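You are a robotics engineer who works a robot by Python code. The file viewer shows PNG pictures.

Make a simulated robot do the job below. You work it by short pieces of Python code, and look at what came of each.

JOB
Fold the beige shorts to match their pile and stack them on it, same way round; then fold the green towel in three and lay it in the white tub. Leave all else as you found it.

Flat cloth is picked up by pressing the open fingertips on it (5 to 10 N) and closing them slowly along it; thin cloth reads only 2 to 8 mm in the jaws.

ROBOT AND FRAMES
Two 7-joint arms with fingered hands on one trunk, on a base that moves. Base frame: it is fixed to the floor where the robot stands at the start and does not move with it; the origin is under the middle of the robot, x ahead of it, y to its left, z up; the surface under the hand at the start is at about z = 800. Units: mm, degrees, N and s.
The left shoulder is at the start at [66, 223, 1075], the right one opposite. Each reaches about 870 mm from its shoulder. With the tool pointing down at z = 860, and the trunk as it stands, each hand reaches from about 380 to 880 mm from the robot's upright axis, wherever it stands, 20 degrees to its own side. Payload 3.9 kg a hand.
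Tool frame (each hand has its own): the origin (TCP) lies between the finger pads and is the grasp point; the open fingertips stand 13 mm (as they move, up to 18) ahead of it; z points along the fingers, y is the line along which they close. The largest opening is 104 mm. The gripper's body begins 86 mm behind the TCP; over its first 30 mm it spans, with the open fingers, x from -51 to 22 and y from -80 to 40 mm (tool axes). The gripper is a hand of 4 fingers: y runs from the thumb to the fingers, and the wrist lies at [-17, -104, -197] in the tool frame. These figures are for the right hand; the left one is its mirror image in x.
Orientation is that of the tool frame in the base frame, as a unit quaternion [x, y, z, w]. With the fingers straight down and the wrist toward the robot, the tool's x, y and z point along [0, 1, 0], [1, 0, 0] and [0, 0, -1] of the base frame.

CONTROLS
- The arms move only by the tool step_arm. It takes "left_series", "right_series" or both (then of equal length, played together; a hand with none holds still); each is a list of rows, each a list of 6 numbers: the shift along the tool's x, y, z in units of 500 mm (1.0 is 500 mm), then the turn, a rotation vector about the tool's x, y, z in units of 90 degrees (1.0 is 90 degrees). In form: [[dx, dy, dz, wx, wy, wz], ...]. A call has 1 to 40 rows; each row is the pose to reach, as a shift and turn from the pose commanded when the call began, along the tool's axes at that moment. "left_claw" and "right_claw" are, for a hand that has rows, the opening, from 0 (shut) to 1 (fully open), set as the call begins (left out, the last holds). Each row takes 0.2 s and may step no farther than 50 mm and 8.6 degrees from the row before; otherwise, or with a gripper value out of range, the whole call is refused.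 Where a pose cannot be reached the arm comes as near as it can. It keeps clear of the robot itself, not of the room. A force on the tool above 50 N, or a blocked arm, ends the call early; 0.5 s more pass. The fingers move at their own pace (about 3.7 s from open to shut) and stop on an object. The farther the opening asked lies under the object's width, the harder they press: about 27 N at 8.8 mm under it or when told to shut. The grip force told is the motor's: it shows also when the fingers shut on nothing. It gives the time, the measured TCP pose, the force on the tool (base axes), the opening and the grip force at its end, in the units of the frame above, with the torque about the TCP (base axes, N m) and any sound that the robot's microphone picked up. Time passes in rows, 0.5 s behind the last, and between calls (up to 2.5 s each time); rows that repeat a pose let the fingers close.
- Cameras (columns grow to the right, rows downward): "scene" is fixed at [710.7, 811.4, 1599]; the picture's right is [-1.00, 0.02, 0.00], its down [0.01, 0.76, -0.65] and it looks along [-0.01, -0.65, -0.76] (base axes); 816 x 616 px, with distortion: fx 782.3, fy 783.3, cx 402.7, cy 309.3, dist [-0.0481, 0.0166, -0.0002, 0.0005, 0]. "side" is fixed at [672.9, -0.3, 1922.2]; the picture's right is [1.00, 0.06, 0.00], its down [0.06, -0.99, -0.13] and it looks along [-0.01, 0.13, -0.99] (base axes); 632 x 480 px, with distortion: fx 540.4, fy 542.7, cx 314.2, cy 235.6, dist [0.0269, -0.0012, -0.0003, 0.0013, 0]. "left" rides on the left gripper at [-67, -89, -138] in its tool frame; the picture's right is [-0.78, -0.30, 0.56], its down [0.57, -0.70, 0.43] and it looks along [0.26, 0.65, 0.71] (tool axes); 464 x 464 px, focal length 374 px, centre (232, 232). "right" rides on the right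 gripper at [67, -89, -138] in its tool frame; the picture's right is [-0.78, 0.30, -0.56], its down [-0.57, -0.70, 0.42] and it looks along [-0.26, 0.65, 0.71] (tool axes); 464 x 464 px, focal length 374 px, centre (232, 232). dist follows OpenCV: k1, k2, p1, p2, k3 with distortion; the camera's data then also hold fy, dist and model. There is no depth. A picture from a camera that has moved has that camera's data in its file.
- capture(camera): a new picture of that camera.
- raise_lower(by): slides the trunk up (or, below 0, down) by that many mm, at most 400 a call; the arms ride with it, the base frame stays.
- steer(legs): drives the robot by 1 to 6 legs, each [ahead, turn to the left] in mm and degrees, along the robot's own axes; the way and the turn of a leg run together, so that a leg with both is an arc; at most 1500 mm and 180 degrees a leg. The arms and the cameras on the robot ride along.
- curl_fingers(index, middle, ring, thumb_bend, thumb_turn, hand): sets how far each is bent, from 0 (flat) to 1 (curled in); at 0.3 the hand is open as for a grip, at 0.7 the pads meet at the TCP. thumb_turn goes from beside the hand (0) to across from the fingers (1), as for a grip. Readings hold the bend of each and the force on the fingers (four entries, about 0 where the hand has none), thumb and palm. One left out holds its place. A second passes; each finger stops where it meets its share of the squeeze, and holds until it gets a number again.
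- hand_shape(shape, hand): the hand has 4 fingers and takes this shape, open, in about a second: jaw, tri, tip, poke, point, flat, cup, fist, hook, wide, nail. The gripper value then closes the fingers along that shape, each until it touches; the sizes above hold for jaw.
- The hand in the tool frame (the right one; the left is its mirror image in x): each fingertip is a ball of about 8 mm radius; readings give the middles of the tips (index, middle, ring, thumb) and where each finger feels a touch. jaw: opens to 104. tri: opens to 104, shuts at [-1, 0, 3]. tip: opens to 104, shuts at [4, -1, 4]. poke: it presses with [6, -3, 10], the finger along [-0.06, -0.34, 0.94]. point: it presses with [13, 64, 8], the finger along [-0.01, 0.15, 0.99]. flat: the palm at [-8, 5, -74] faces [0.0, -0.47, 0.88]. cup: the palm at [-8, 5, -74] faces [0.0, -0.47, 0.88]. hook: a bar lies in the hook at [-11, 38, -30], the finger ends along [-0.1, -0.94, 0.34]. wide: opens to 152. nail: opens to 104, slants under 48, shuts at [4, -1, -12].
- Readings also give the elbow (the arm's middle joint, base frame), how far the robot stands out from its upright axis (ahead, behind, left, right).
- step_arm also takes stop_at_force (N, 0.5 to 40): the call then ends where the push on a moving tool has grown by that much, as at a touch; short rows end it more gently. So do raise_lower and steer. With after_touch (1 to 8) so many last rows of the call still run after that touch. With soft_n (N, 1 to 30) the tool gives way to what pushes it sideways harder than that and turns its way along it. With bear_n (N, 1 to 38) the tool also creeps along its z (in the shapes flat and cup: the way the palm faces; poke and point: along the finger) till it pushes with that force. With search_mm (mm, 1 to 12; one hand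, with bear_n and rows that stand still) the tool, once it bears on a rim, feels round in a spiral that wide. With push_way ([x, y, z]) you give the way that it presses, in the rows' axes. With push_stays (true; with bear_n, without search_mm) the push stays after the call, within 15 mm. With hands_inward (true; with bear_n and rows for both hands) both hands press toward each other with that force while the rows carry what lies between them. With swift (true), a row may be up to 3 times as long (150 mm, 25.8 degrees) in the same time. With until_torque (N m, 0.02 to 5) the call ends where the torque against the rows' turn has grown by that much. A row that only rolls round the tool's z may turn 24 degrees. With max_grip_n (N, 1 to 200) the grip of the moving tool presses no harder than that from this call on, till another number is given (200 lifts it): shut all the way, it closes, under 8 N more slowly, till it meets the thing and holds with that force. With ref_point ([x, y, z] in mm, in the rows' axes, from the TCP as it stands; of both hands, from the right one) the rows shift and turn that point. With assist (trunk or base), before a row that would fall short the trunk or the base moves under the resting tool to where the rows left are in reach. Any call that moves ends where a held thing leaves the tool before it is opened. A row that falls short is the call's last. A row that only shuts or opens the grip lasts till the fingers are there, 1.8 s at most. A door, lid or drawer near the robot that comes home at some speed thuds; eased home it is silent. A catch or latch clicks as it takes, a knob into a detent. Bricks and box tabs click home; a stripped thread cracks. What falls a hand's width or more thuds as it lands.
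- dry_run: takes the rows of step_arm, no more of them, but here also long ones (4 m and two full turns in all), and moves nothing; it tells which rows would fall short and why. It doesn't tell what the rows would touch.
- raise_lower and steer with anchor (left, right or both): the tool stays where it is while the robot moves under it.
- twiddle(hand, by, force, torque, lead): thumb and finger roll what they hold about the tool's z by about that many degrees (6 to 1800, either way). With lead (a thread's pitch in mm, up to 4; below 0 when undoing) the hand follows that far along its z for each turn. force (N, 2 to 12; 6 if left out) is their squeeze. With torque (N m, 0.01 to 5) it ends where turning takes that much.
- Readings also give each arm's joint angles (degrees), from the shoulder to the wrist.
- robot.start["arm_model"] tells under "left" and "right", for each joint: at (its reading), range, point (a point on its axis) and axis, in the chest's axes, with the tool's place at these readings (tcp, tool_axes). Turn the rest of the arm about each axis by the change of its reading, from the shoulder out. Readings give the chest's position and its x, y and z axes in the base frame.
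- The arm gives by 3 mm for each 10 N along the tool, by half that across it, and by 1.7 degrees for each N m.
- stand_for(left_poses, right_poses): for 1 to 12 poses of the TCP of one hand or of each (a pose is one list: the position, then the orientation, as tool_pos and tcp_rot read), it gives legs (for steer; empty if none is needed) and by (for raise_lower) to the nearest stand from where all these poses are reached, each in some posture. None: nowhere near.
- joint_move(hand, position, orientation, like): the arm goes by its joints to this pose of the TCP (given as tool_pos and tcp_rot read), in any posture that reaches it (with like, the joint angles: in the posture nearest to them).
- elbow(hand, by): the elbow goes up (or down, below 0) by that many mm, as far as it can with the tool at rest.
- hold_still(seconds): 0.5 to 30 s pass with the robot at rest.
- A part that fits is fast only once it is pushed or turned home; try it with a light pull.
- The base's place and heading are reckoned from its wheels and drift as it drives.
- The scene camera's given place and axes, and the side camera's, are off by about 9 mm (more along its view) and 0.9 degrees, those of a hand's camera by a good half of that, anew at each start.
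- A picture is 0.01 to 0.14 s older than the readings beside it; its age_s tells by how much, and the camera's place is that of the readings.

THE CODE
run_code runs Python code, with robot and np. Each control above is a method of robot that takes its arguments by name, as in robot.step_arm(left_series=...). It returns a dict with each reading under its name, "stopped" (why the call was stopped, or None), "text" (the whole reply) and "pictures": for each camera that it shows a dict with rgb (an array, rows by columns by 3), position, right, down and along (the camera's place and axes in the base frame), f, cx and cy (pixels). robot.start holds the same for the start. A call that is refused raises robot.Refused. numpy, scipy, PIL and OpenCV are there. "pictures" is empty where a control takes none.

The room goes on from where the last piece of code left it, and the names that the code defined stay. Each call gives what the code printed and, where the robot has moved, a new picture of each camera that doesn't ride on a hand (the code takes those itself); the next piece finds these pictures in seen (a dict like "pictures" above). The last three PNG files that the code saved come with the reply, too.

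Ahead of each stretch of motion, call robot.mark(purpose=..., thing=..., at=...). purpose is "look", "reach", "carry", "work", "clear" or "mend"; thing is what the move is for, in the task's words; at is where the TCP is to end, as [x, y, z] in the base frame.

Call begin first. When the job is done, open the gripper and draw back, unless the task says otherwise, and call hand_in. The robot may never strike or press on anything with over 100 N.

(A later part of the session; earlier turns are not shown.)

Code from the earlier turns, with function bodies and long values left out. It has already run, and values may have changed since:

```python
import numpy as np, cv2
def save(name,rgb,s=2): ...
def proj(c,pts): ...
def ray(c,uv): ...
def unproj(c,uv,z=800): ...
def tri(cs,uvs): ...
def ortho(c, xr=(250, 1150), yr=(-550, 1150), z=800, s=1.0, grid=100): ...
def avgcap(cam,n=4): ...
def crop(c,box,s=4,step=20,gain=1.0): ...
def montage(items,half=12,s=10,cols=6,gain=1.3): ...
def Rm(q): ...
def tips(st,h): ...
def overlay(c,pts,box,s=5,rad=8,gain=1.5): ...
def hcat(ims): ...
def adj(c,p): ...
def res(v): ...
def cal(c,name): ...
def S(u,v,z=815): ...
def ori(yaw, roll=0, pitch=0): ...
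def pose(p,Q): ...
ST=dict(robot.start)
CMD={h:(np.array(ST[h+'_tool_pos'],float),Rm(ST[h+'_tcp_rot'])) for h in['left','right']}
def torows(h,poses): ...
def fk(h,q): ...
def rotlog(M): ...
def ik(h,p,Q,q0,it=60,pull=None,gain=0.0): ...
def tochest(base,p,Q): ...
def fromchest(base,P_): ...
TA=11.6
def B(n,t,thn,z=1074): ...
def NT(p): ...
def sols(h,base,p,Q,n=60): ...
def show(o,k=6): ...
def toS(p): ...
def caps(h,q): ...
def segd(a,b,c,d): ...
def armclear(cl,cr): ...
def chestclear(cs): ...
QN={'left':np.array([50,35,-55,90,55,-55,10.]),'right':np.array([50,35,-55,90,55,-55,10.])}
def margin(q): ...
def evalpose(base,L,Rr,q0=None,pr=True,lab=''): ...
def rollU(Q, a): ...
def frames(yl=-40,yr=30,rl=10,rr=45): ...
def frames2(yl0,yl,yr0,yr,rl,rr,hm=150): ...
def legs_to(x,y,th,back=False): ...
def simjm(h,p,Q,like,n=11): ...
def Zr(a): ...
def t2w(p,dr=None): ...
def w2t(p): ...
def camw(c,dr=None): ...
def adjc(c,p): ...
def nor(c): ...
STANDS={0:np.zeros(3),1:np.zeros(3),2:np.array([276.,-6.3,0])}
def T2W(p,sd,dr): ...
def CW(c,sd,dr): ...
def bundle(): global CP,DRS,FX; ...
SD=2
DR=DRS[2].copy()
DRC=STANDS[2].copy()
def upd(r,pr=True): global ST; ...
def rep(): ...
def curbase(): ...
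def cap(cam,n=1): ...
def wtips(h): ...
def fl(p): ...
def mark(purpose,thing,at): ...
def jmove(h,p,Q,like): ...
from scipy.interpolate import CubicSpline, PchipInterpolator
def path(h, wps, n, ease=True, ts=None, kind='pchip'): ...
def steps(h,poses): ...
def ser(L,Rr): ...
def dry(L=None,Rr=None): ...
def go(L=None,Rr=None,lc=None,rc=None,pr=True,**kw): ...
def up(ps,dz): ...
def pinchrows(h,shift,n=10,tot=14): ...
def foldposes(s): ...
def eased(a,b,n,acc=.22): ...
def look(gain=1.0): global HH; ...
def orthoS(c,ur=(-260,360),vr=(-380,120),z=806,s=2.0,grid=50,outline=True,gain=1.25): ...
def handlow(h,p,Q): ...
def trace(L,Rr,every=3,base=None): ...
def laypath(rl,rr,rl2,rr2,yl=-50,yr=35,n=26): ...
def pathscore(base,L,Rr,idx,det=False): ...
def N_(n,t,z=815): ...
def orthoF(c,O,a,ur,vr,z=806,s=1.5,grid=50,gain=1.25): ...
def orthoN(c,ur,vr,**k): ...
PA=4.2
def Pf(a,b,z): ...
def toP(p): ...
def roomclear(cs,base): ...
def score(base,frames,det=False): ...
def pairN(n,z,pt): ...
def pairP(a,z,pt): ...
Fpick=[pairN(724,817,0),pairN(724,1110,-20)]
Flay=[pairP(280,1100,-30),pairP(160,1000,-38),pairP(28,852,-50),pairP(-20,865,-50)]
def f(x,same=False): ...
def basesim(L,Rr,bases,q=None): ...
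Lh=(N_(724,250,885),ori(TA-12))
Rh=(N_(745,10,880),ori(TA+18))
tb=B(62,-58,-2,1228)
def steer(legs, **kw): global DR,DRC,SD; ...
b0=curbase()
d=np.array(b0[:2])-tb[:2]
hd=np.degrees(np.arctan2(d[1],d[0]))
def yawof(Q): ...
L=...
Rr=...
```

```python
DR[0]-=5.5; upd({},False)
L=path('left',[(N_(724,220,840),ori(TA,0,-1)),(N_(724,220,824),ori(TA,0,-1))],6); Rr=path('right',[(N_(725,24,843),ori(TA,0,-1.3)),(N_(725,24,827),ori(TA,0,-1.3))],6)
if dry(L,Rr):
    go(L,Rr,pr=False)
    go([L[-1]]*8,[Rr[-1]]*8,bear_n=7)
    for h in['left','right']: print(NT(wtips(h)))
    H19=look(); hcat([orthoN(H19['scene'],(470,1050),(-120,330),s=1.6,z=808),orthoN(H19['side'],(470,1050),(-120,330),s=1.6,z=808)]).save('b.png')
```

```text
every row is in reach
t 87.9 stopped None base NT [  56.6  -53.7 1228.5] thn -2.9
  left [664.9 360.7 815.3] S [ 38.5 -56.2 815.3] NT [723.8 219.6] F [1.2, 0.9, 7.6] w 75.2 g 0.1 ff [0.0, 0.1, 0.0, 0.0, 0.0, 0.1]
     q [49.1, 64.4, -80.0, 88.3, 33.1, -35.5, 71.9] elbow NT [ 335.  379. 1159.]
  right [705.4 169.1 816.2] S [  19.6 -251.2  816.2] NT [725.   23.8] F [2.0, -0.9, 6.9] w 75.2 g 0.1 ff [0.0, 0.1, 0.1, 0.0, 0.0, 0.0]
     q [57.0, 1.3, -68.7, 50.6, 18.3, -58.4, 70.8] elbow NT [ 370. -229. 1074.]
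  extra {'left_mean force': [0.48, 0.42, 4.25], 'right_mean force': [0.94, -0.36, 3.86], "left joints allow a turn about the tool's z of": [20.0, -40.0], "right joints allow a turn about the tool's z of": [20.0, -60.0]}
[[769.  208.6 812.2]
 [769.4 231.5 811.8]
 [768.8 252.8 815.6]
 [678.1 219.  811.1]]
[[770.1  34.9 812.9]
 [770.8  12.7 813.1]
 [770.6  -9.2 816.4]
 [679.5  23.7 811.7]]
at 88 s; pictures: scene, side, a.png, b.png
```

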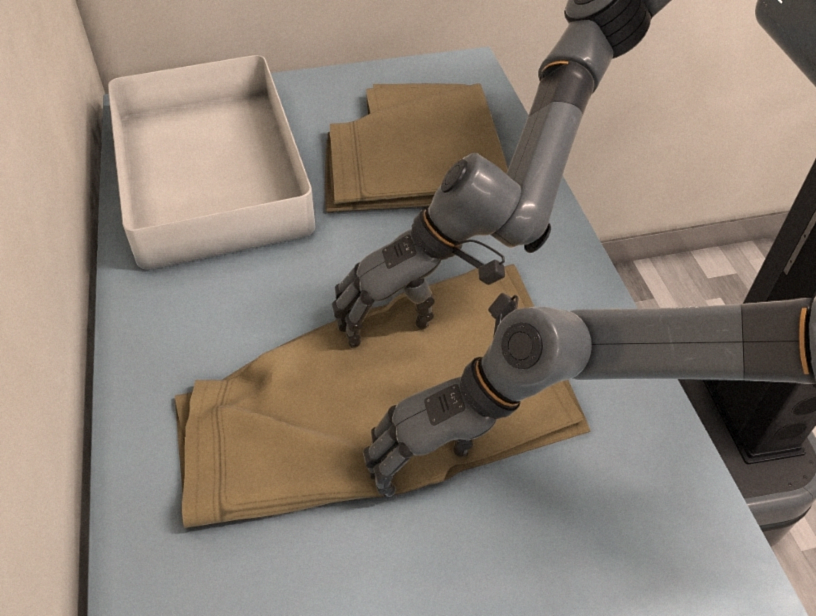

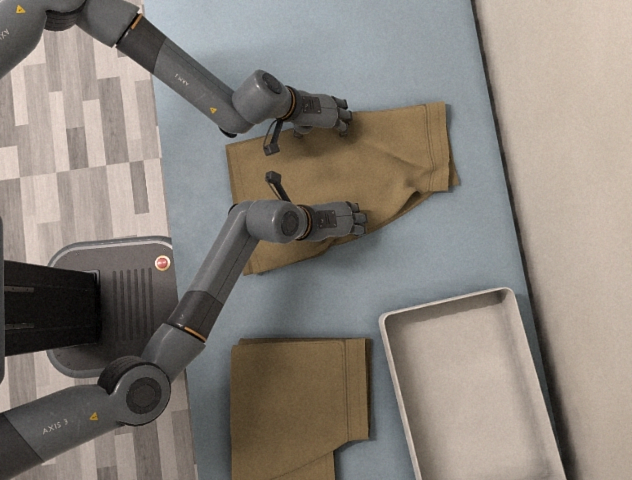

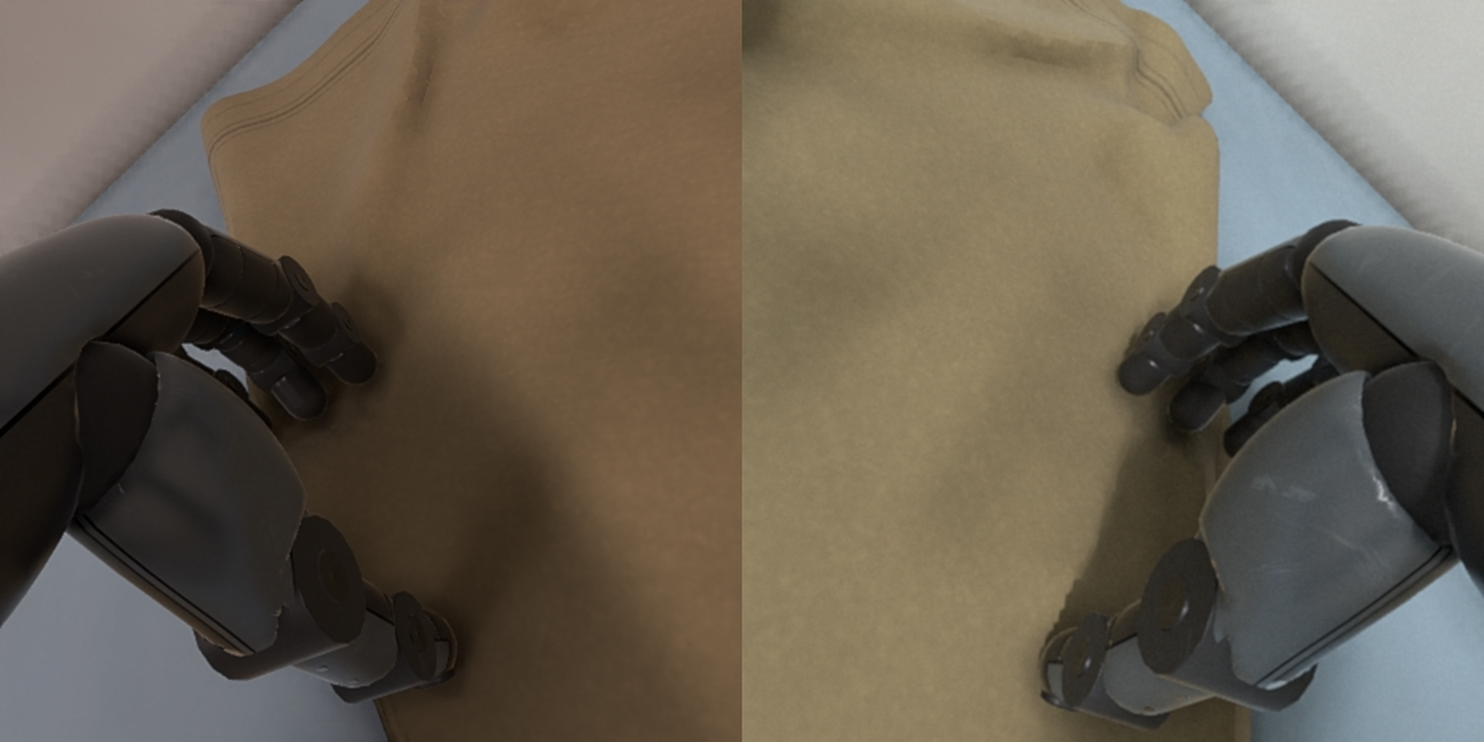

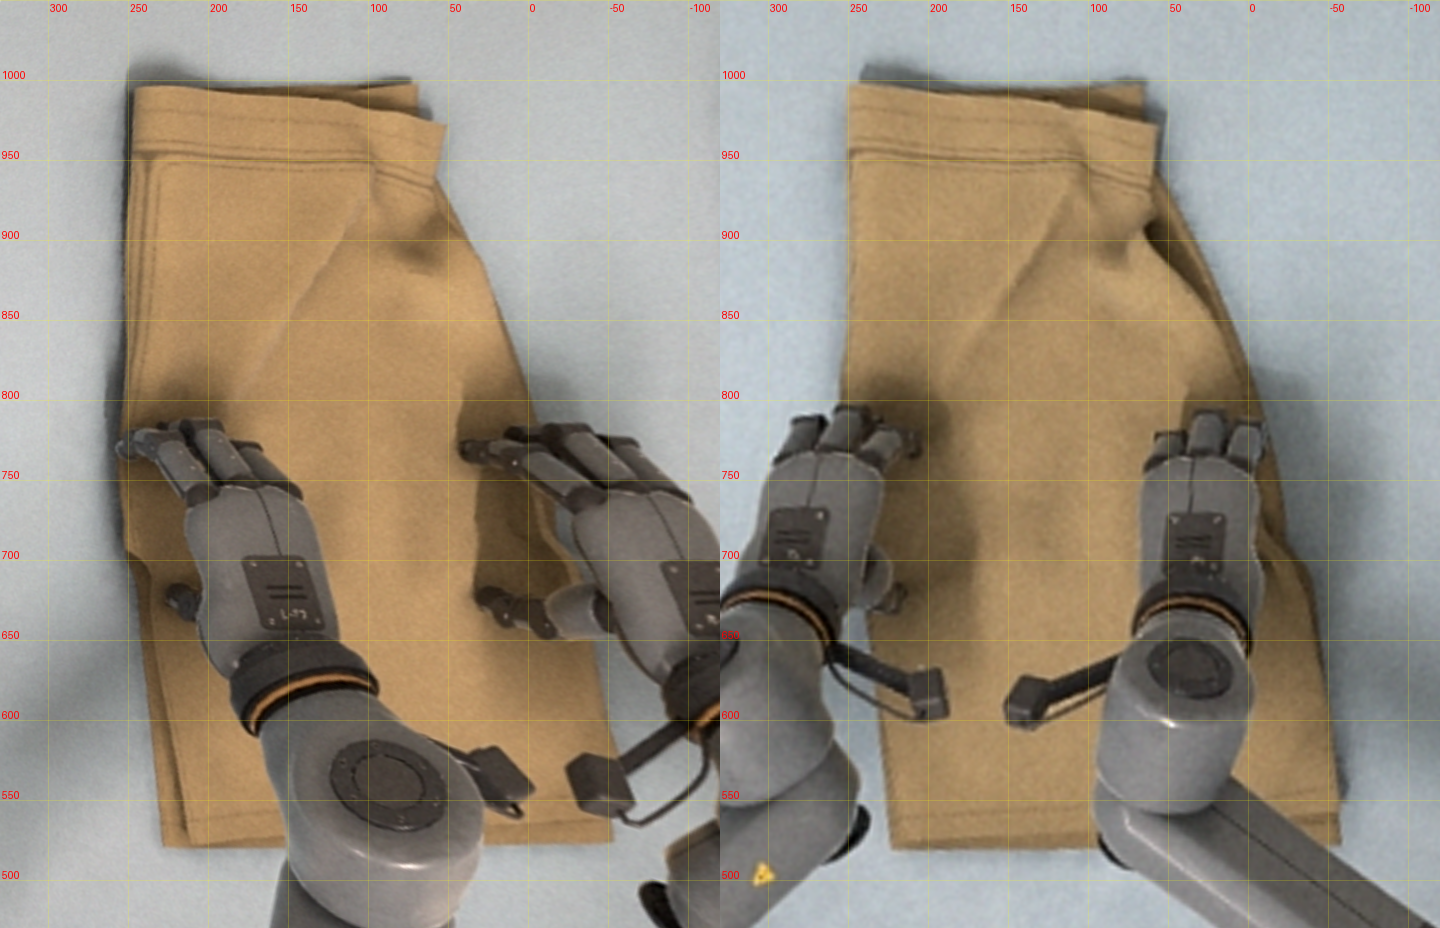

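```python
go(pinchrows('left',0,tot=17),pinchrows('right',0,tot=17),lc=0,rc=0,bear_n=8)
print(ST['left_fingertips'],ST['right_fingertips'])
H20=look(1.3); crop(H20['scene'],(160,220,640,580),3,gain=1.3).save('b.png')
hcat([orthoN(H20['scene'],(470,1050),(-120,330),s=1.6,z=808),orthoN(H20['side'],(470,1050),(-120,330),s=1.6,z=808)]).save('c.png')
```

```text
t 95.1 stopped None base NT [  55.7  -54.  1228.5] thn -2.9
  left [664.6 358.9 816.6] S [ 37.7 -57.8 816.6] NT [723.2 217.9] F [-0.1, -2.1, 7.3] w 0.0 g 27.4 ff [0.0, 0.0, 0.0, 0.0, 0.0, 0.1]
     q [49.2, 64.3, -79.9, 88.5, 33.5, -35.6, 71.6] elbow NT [ 334.  379. 1160.]
  right [704.7 170.1 816.7] S [  19.1 -250.   816.7] NT [724.5  24.9] F [0.7, 0.9, 8.0] w 0.0 g 26.9 ff [0.0, 0.0, 0.1, 0.0, 0.1, 0.1]
     q [56.9, 1.2, -68.8, 50.6, 17.7, -58.2, 71.1] elbow NT [ 369. -229. 1074.]
  extra {'left_mean force': [-0.36, -2.0, 8.03], 'right_mean force': [0.58, 1.15, 7.93], "left joints allow a turn about the tool's z of": [20.0, -40.0], "right joints allow a turn about the tool's z of": [20.0, -60.0]}
[[-7.0, 1.8, 4.5], [11.0, 2.1, 4.6], [28.5, 0.8, 0.9], [0.6, -16.5, 3.0]] [[7.3, 2.0, 3.7], [-10.2, 2.6, 4.9], [-28.5, -0.8, -0.6], [-1.0, -18.4, 2.6]]
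at 96 s; pictures: scene, side, a.png, b.png, c.png
```

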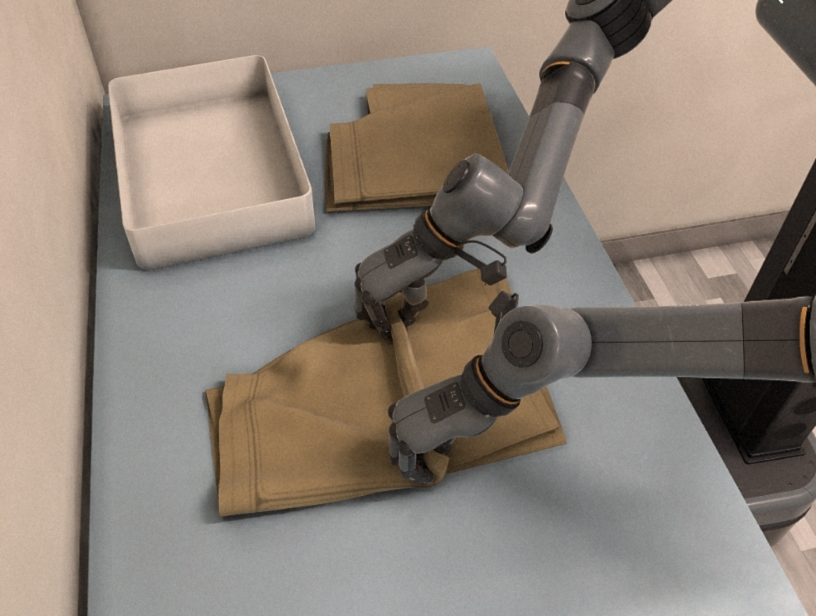

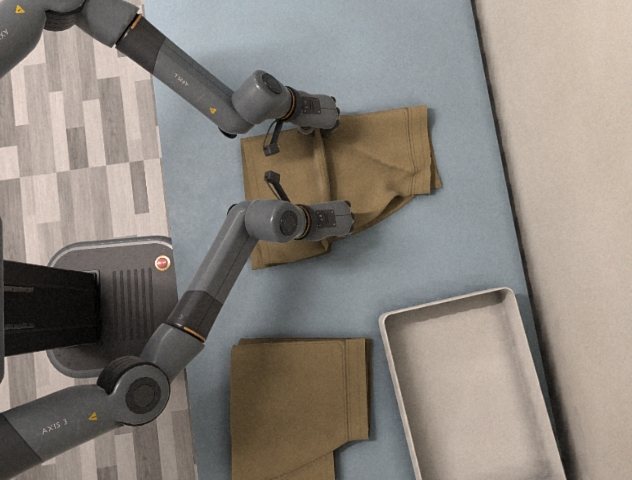

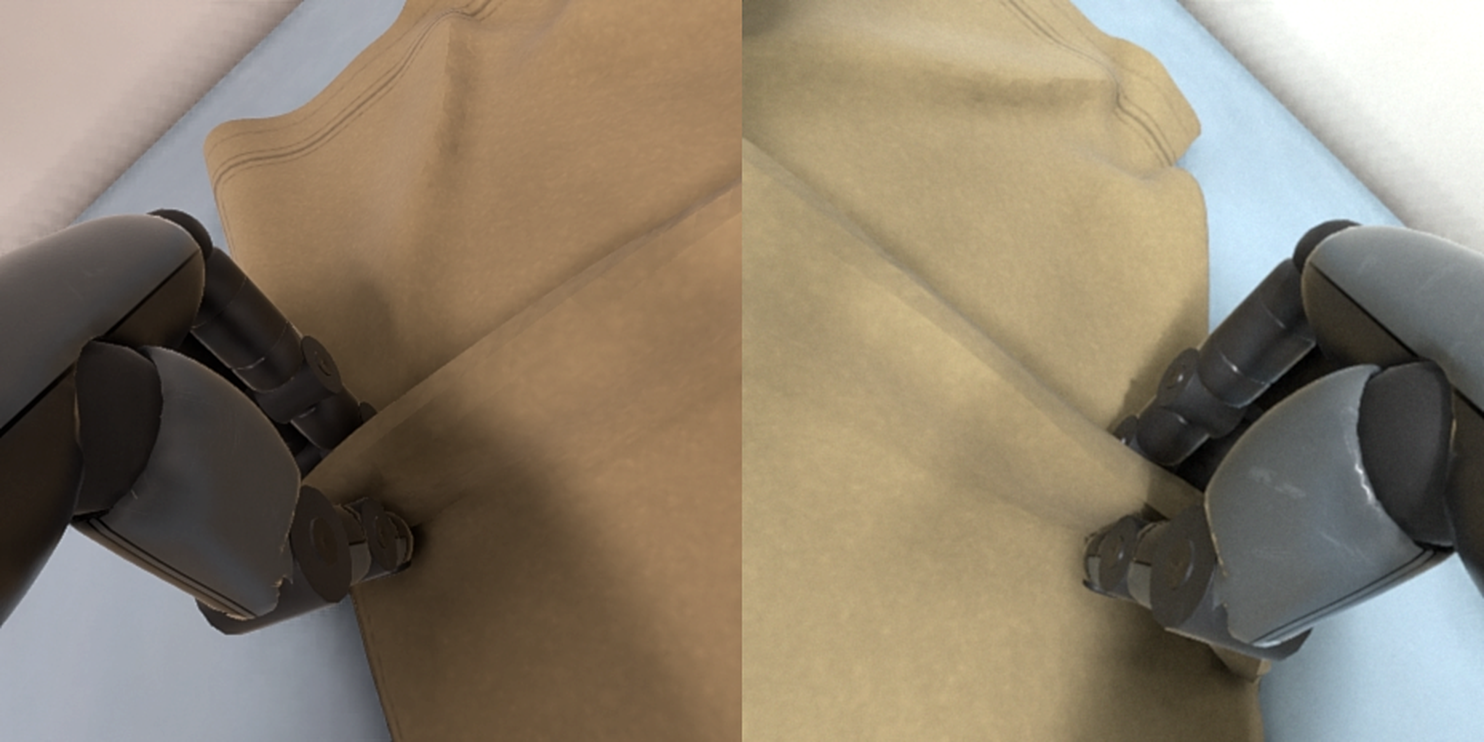

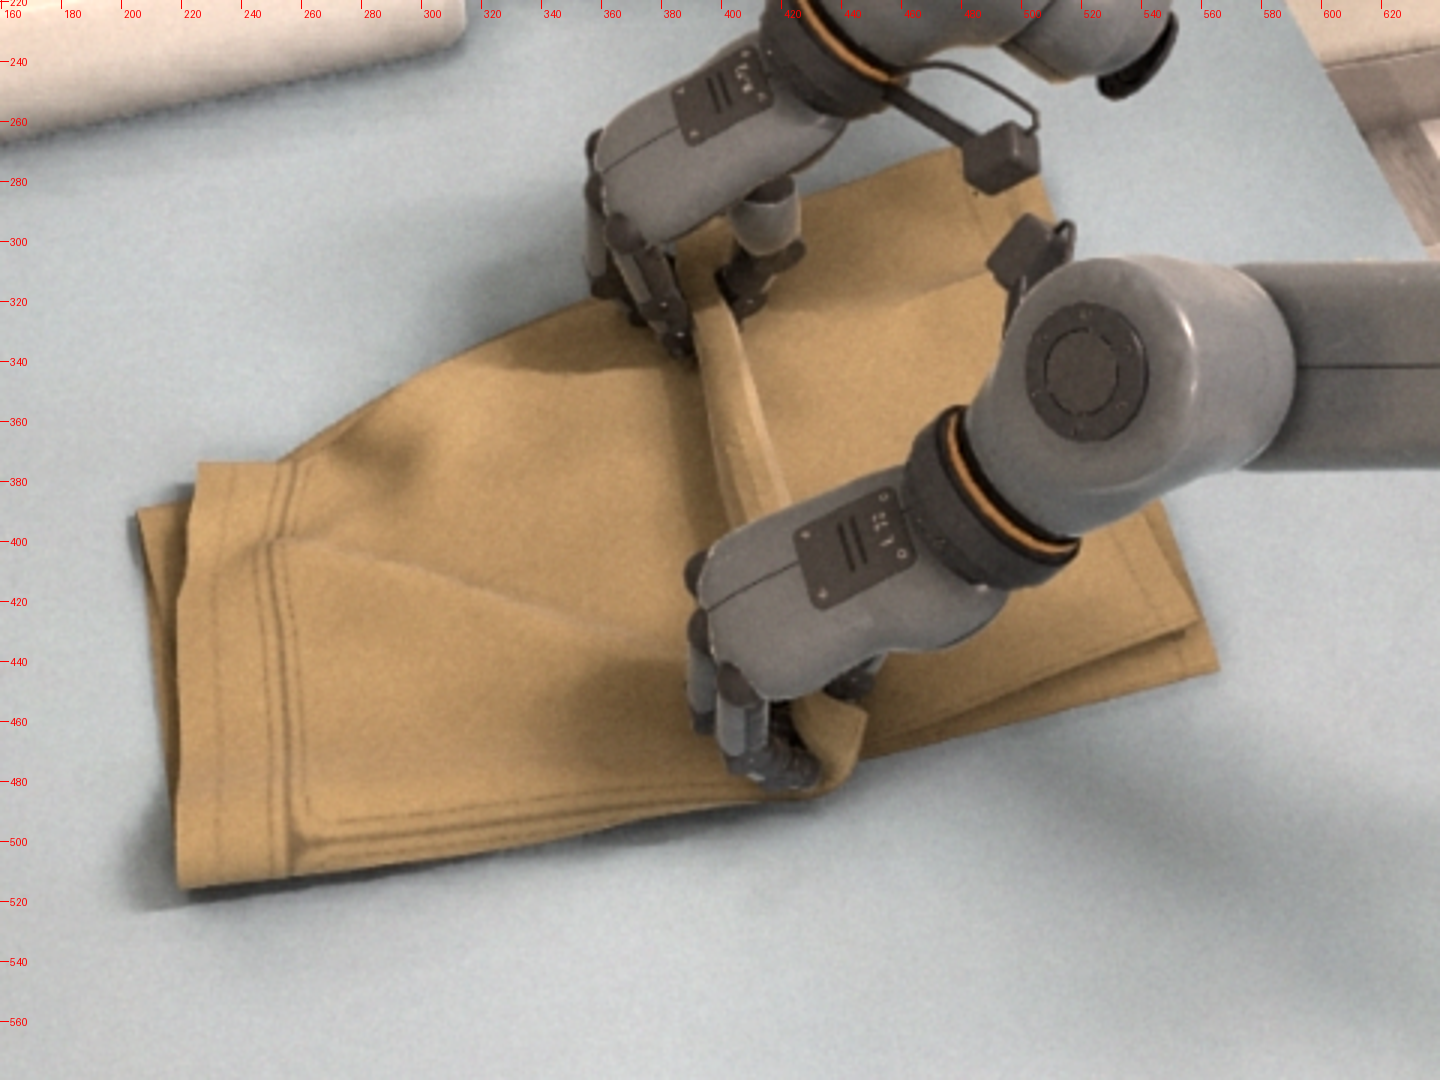

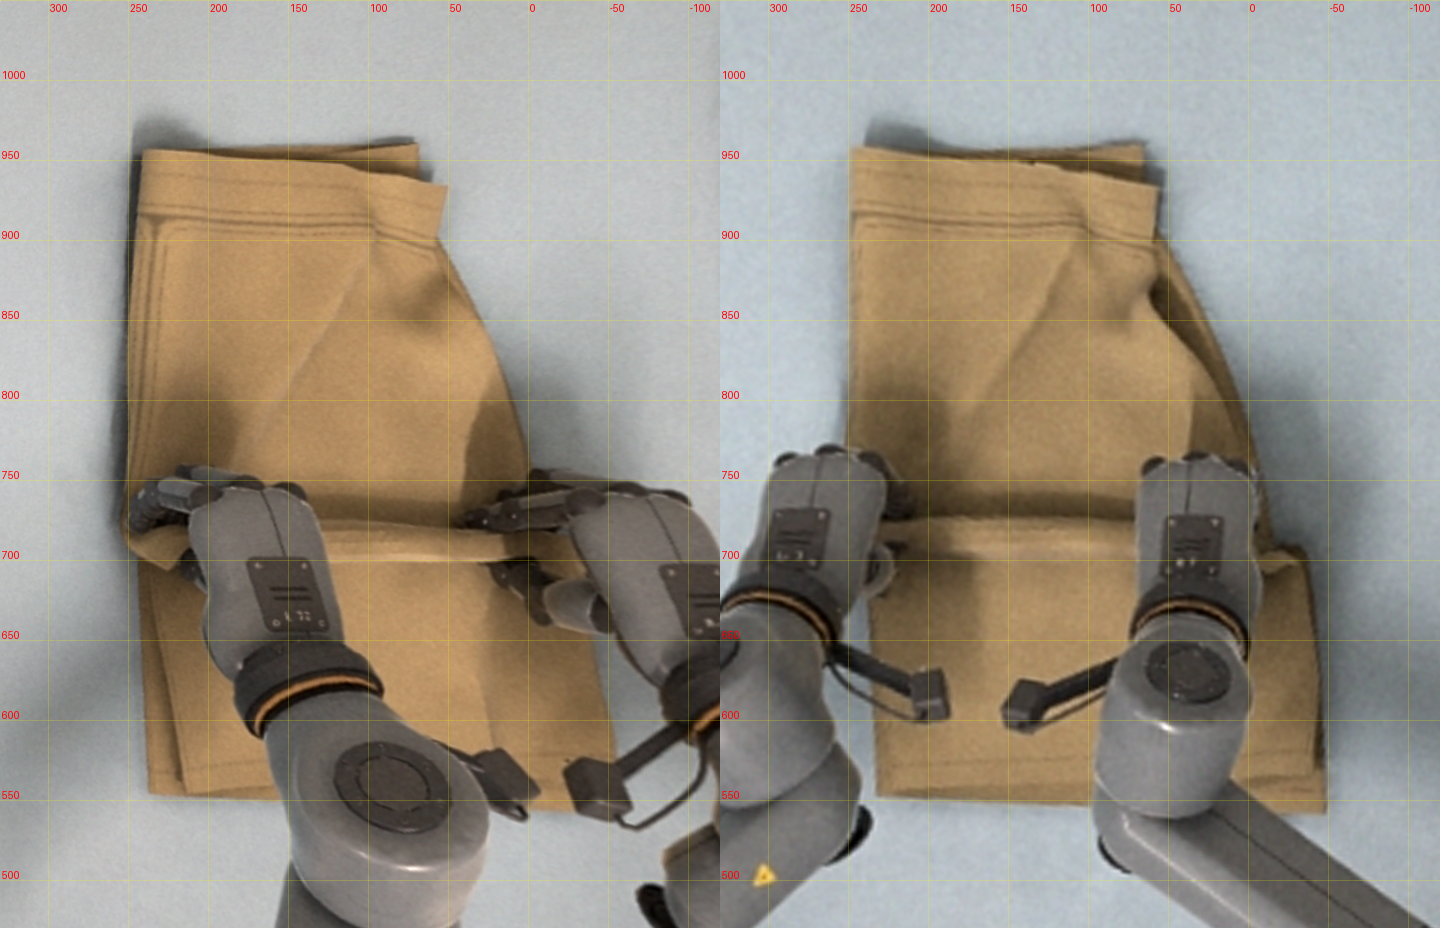

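```python
mark('carry','beige shorts',Pf(35,-33,852))
L=path('left',[(N_(723,219,905),ori(TA,0,-3))],9); Rr=path('right',[(N_(724,23,905),ori(TA,0,-3))],9)
go(L,Rr)
H21=look(1.3); crop(H21['scene'],(160,200,640,560),3,gain=1.3).save('b.png')
hcat([orthoN(H21['scene'],(470,1050),(-120,330),s=1.6,z=808),orthoN(H21['side'],(470,1050),(-120,330),s=1.6,z=808)]).save('c.png')
```

```text
t 98.6 stopped None base NT [  58.6  -53.  1228.4] thn -2.9
  left [664.9 359.9 899.8] S [ 38.3 -57.  899.8] NT [723.7 218.9] F [1.0, -3.4, -0.6] w 0.0 g 26.8 ff [0.1, 0.1, 0.0, 0.1, 0.0, 0.1]
     q [53.2, 73.4, -76.3, 100.3, 39.7, -41.5, 68.2] elbow NT [ 320.  400. 1202.]
  right [705.7 168.4 899.5] S [  19.6 -251.9  899.5] NT [725.2  23. ] F [-0.7, 3.3, -1.1] w 0.0 g 26.7 ff [0.0, 0.0, 0.0, 0.1, 0.1, 0.0]
     q [58.4, 6.9, -62.3, 65.9, 18.4, -70.4, 68.5] elbow NT [ 382. -256. 1086.]
  extra {"left joints allow a turn about the tool's z of": [20.0, -40.0], "right joints allow a turn about the tool's z of": [40.0, -90.0]}
at 99 s; pictures: scene, side, a.png, b.png, c.png
```

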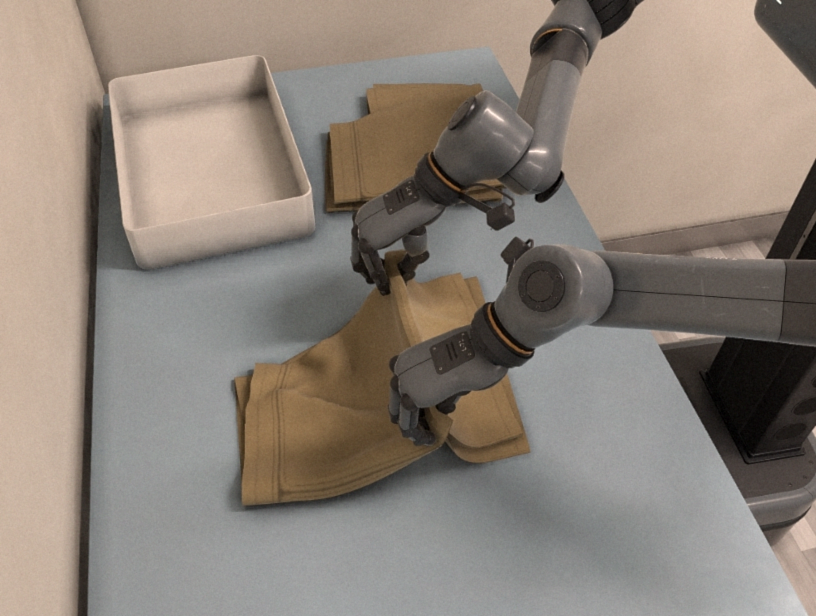

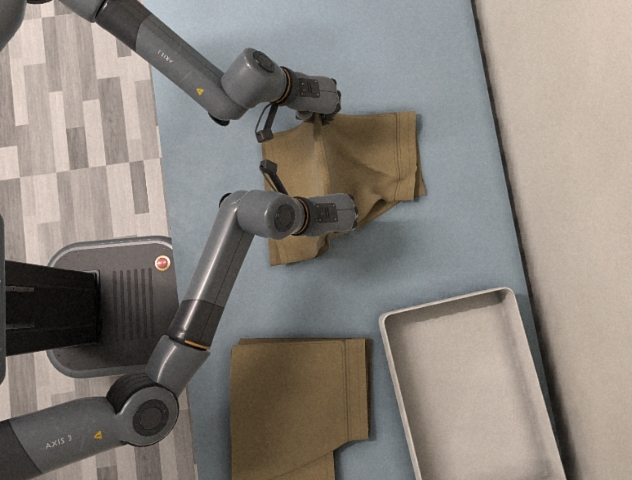

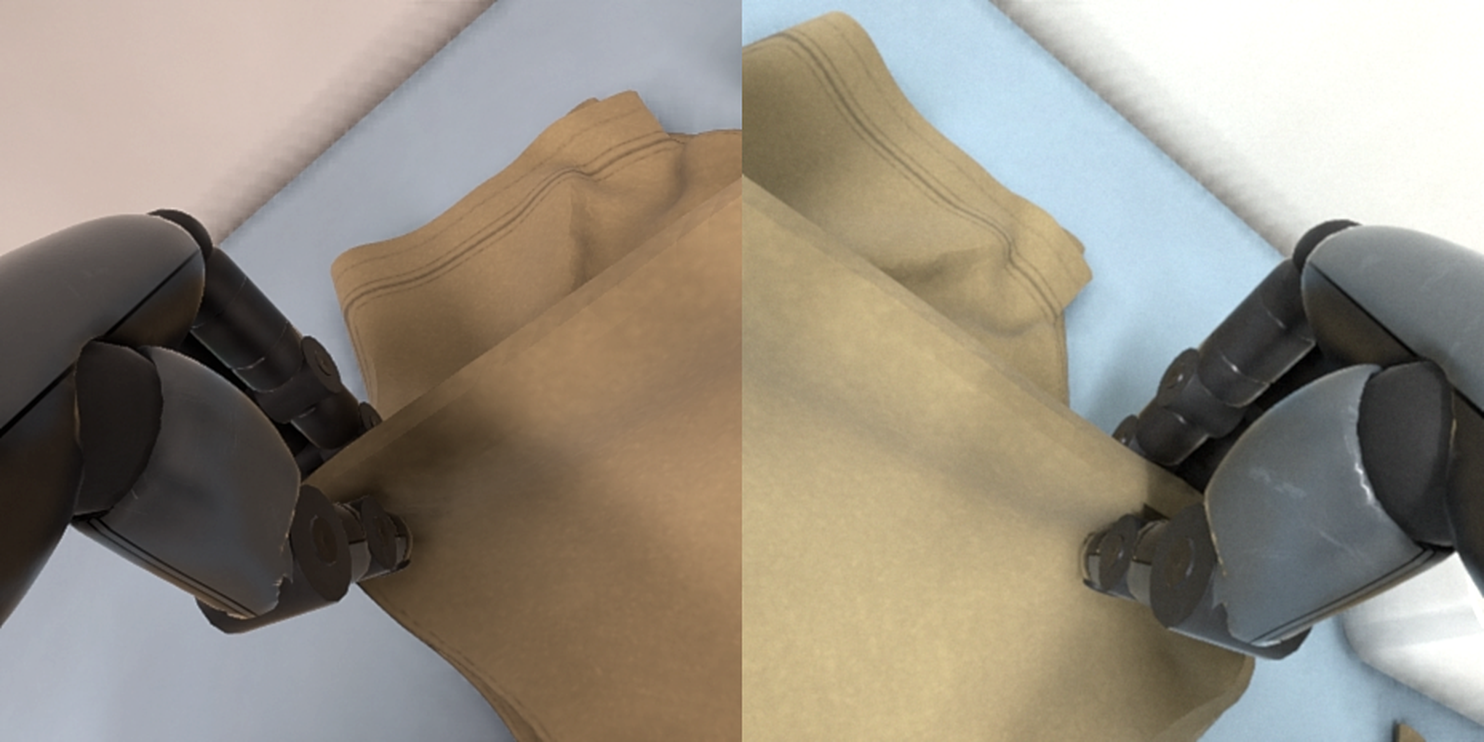

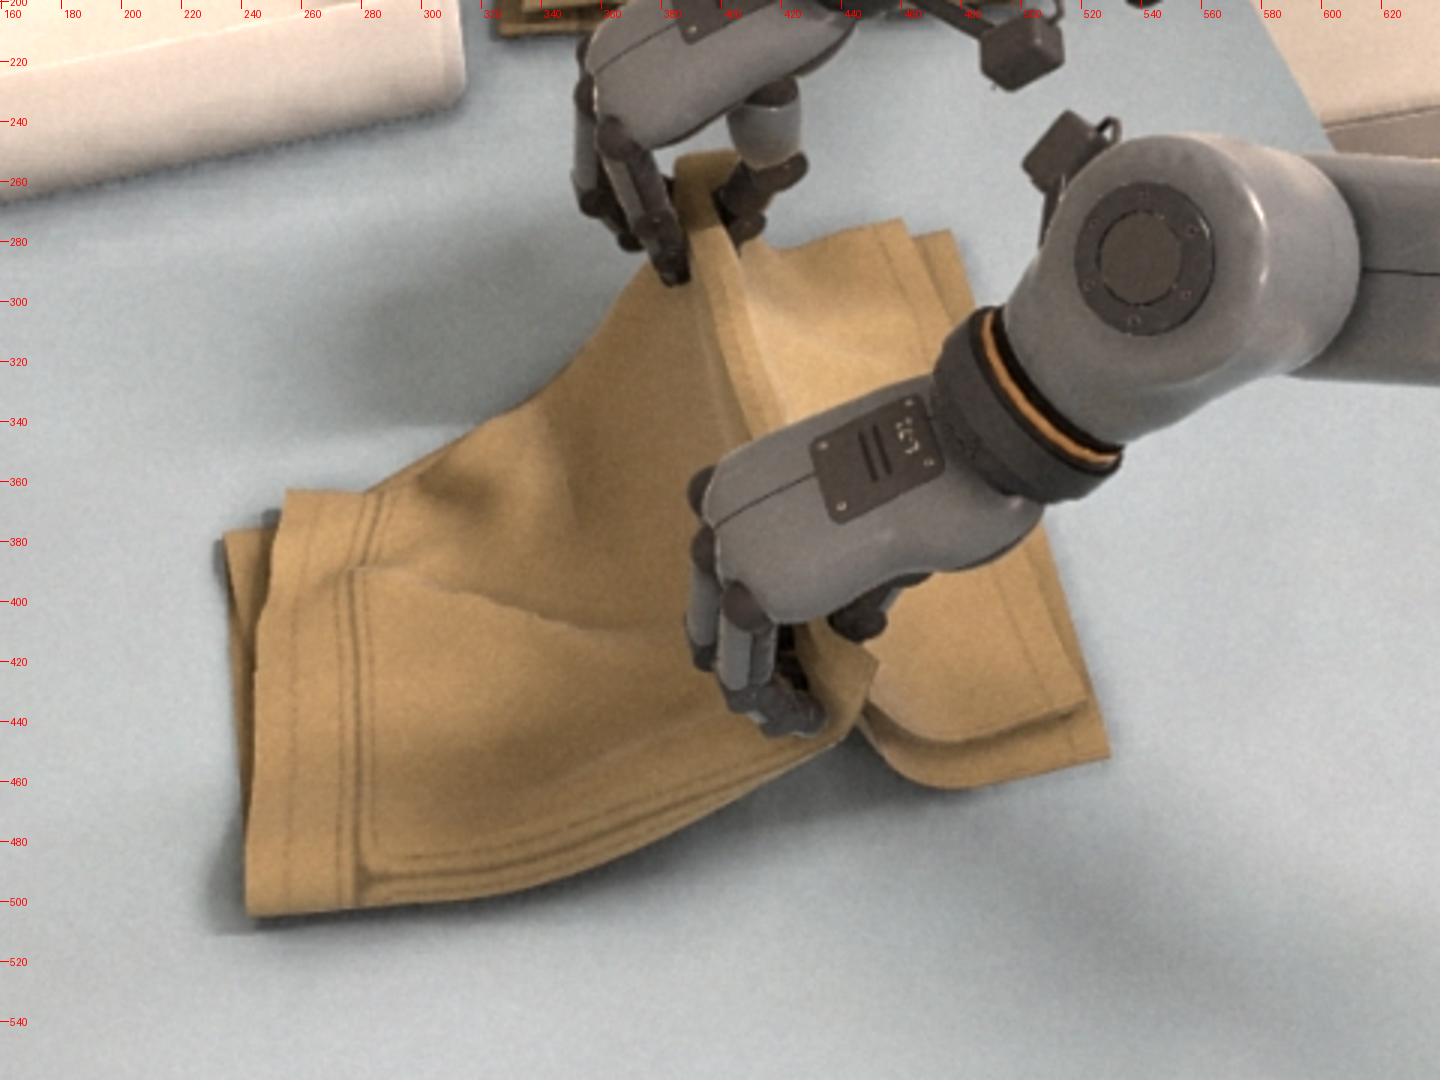

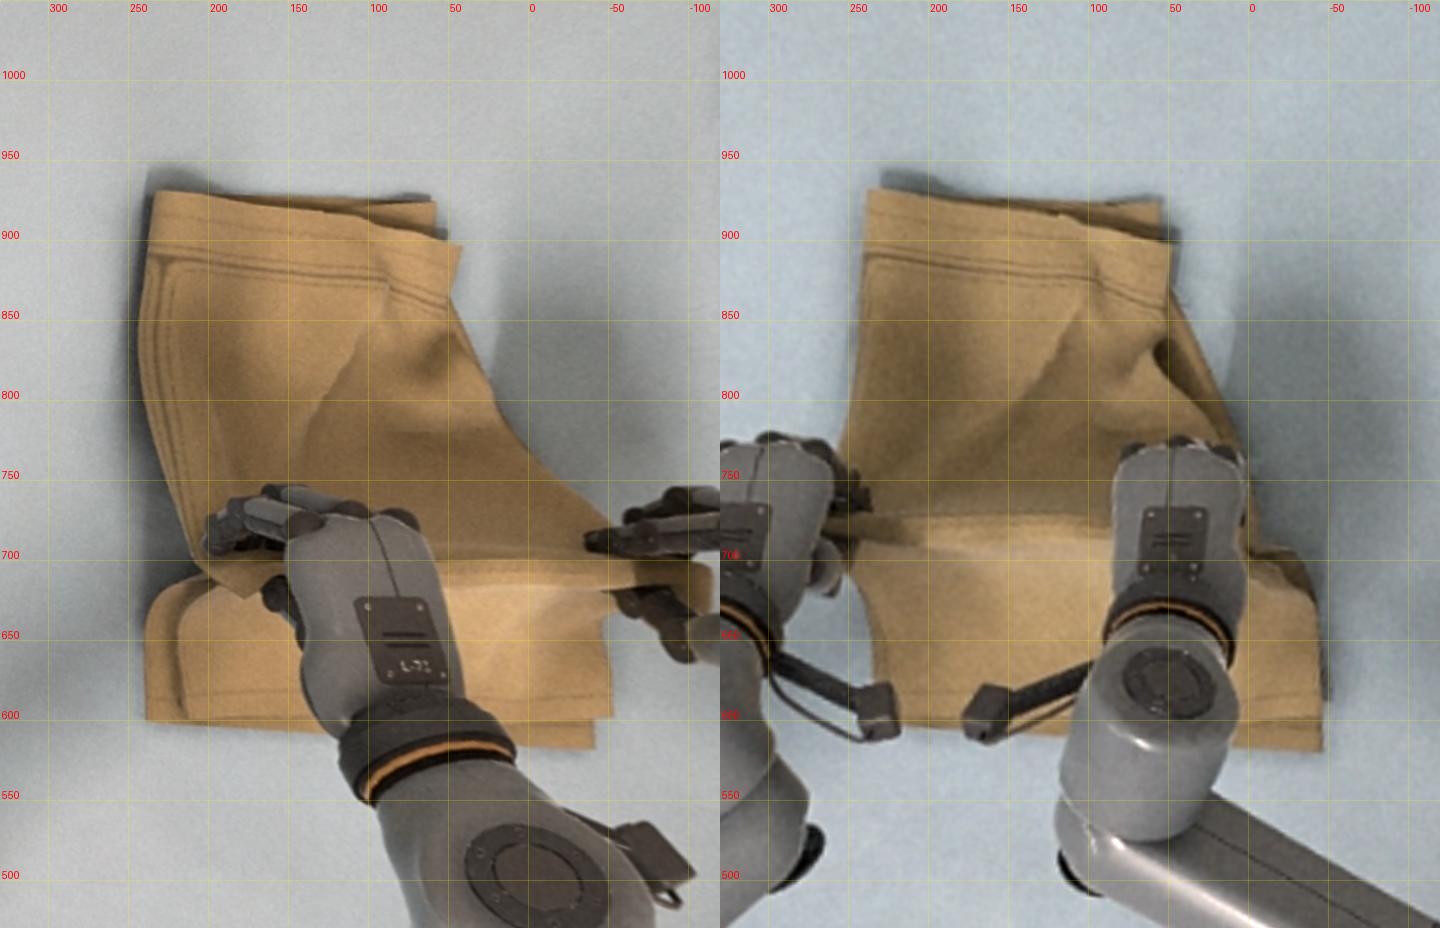

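```python
def pair(c,yaw,pt,sp=194):
    d=np.array([-np.sin(np.radians(yaw)),np.cos(np.radians(yaw)),0])*sp/2
    return (np.asarray(c)+d,ori(yaw,0,pt)),(np.asarray(c)-d,ori(yaw,0,pt))
def pairpath(wps,n,ts=None,kind='cubic',sp=194,ease=True):
    # wps: (centre, yaw, pitch); both hands keep their spacing
    c0=(CMD['left'][0]+CMD['right'][0])/2; dv=CMD['left'][0]-CMD['right'][0]
    y0=np.degrees(np.arctan2(-dv[0],dv[1])); Q=CMD['left'][1]; p0=-np.degrees(np.arctan2(Q[:2,2]@[np.cos(np.radians(y0)),np.sin(np.radians(y0))],-Q[2,2]))
    Y=np.array([np.r_[c0,y0,p0,np.linalg.norm(dv)]]+[np.r_[w[0],w[1],w[2],w[3] if len(w)>3 else sp] for w in wps])
    if ts is None: d=np.linalg.norm(np.diff(Y[:,:3],axis=0),axis=1)+1e-3; ts=np.cumsum(d)/d.sum()
    ts=np.r_[0,ts]; s=eased(0,1,n) if ease else np.arange(1,n+1)/n
    f=PchipInterpolator(ts,Y) if kind=='pchip' else CubicSpline(ts,Y,bc_type='natural')
    o=[pair(y[:3],y[3],y[4],y[5]) for y in f(np.clip(s,0,1))]
    return [a for a,b in o],[b for a,b in o]
bC=-134
L,Rr=pairpath([(N_(722,121,1020),TA,-8),(N_(715,60,1092),TA-1,-14),(N_(700,-140,1100),TA-4.5,-20),(Pf(235,bC,1095),PA,-25)],34,kind='pchip',ts=[.2,.4,.68,1])
lay=[pair(Pf(a,bC,z),PA,pt) for a,z,pt in[(270,1070,-28),(210,1000,-32),(150,950,-38),(90,900,-45),(38,853,-50),(-15,860,-50)]]
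print(steps('left',L),steps('right',Rr)); trace(L+[a for a,b in lay],Rr+[b for a,b in lay],4)
ok=dry(L+[a for a,b in lay],Rr+[b for a,b in lay])
```

```text
(np.float64(30.58450591332016), np.float64(1.208386703205392)) (np.float64(30.599509564442034), np.float64(1.208386703205392))
0  | l e0 m44 [ 51  73 -74 100  39 -43  68] ch164 tb196 wl413 low83 ez1197 | r e0 m30 [ 58   7 -62  67  18 -70  68] ch56 tb196 wl385 low83 ez1086 aa14
4  | l e0 m39 [ 47  75 -63 105  41 -48  63] ch167 tb236 wl418 low124 ez1197 | r e0 m32 [ 60   9 -60  72  19 -75  68] ch62 tb236 wl385 low124 ez1096 aa13
8  | l e0 m33 [ 46  79 -53 111  45 -53  60] ch171 tb307 wl427 low199 ez1214 | r e0 m33 [ 64  12 -57  80  19 -82  67] ch69 tb267 wl385 low199 ez1117 aa12
12  | l e0 m27 [ 47  77 -46 117  43 -61  62] ch169 tb363 wl440 low262 ez1213 | r e0 m28 [ 64  19 -53  91  18 -87  66] ch83 tb277 wl353 low262 ez1127 aa12
16  | l e0 m25 [ 49  65 -46 119  33 -71  66] ch156 tb329 wl453 low275 ez1176 | r e0 m28 [ 56  30 -48 105  16 -87  64] ch102 tb261 wl287 low275 ez1111 aa12
20  | l e0 m31 [ 55  45 -52 113  21 -80  69] ch127 tb292 wl464 low277 ez1142 | r e0 m27 [ 43  45 -38 117  18 -82  59] ch128 tb256 wl207 low277 ez1099 aa12
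24  | l e0 m32 [ 61  29 -57 102  13 -83  71] ch100 tb281 wl468 low276 ez1131 | r e0 m24 [ 30  55 -26 120  21 -72  54] ch148 tb274 wl159 low276 ez1100 aa12
28  | l e0 m34 [ 67  15 -61  87   8 -81  74] ch77 tb286 wl426 low273 ez1136 | r e0 m27 [ 20  60 -15 117  26 -62  47] ch159 tb293 wl138 low273 ez1100 aa12
32  | l e0 m32 [ 70   9 -61  79   7 -79  74] ch66 tb291 wl390 low271 ez1141 | r e0 m30 [ 17  59 -10 114  28 -59  41] ch160 tb294 wl138 low271 ez1094 aa12
36  | l e0 m34 [ 51  11 -80  84 -25 -78  96] ch54 tb133 wl401 low123 ez1050 | r e0 m27 [-15  35  -6 117 -12 -28  46] ch117 tb150 wl224 low123 ez991 aa12
39  | l e0 m20 [  36    8 -100   84  -51  -95  111] ch34 tb75 wl424 low32 ez990 | r e0 m21 [-45   3  -1 117 -22  15  27] ch23 tb91 wl256 low32 ez1005 aa12
every row is in reach
at 99 s; pictures: scene, side
```

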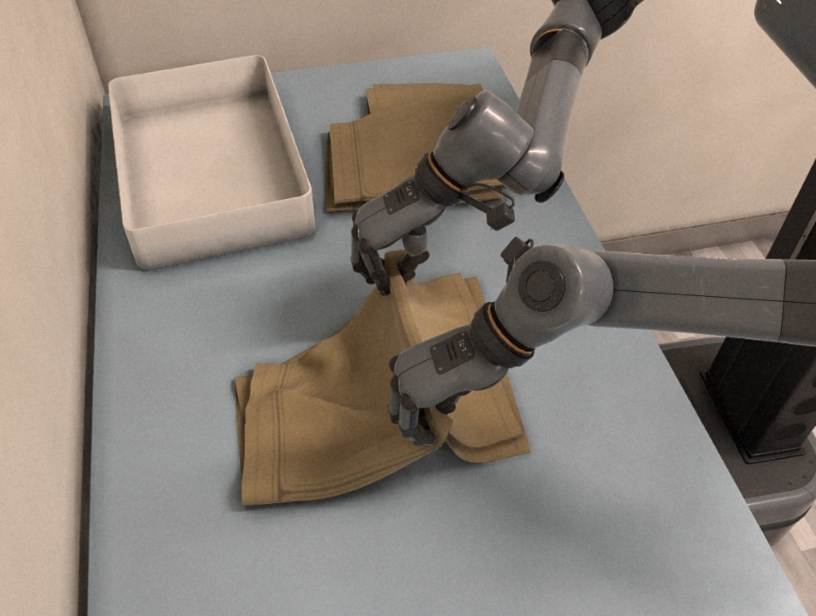

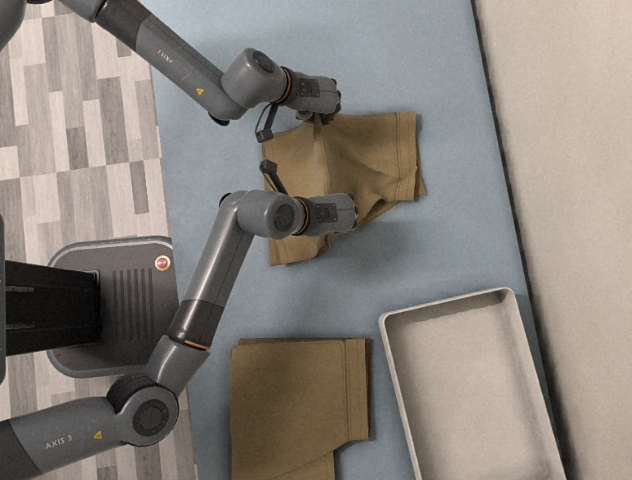

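```python
L,Rr=pairpath([(N_(722,121,1020),TA,-8),(N_(712,60,1098),TA-1,-14),(N_(695,-140,1110),TA-4.5,-20),(Pf(230,bC,1100),PA,-25)],36,kind='pchip',ts=[.2,.4,.68,1])
go(L,Rr)
H22=look(1.3); crop(H22['scene'],(240,0,600,260),4,gain=1.4).save('b.png'); crop(H22['side'],(200,280,440,480),5,gain=1.4).save('c.png')
```

```text
t 106.3 stopped None base NT [  59.1  -53.4 1227.1] thn -2.9
  left [ 747.9 -102.4 1097.3] S [ -21.6 -522.8 1097.3] NT [ 712.  -250.7] F [0.5, -3.2, -0.4] w 0.0 g 27.3 ff [0.0, 0.0, 0.0, 0.1, 0.0, 0.1]
     q [86.2, 18.4, -80.2, 83.6, 24.7, -75.3, 91.0] elbow NT [ 448.  127. 1225.]
  right [ 762.2 -296.5 1098.6] S [ -66.3 -712.3 1098.6] NT [ 687.  -443.7] F [-0.4, 4.2, -1.5] w 0.0 g 26.8 ff [0.0, 0.1, 0.1, 0.0, 0.0, 0.0]
     q [16.6, 67.5, -12.5, 115.6, 30.8, -55.1, 48.0] elbow NT [ 192. -543. 1127.]
  extra {"left joints allow a turn about the tool's z of": [70.0, -50.0], "right joints allow a turn about the tool's z of": [30.0, -210.0]}
at 107 s; pictures: scene, side, a.png, b.png, c.png
```

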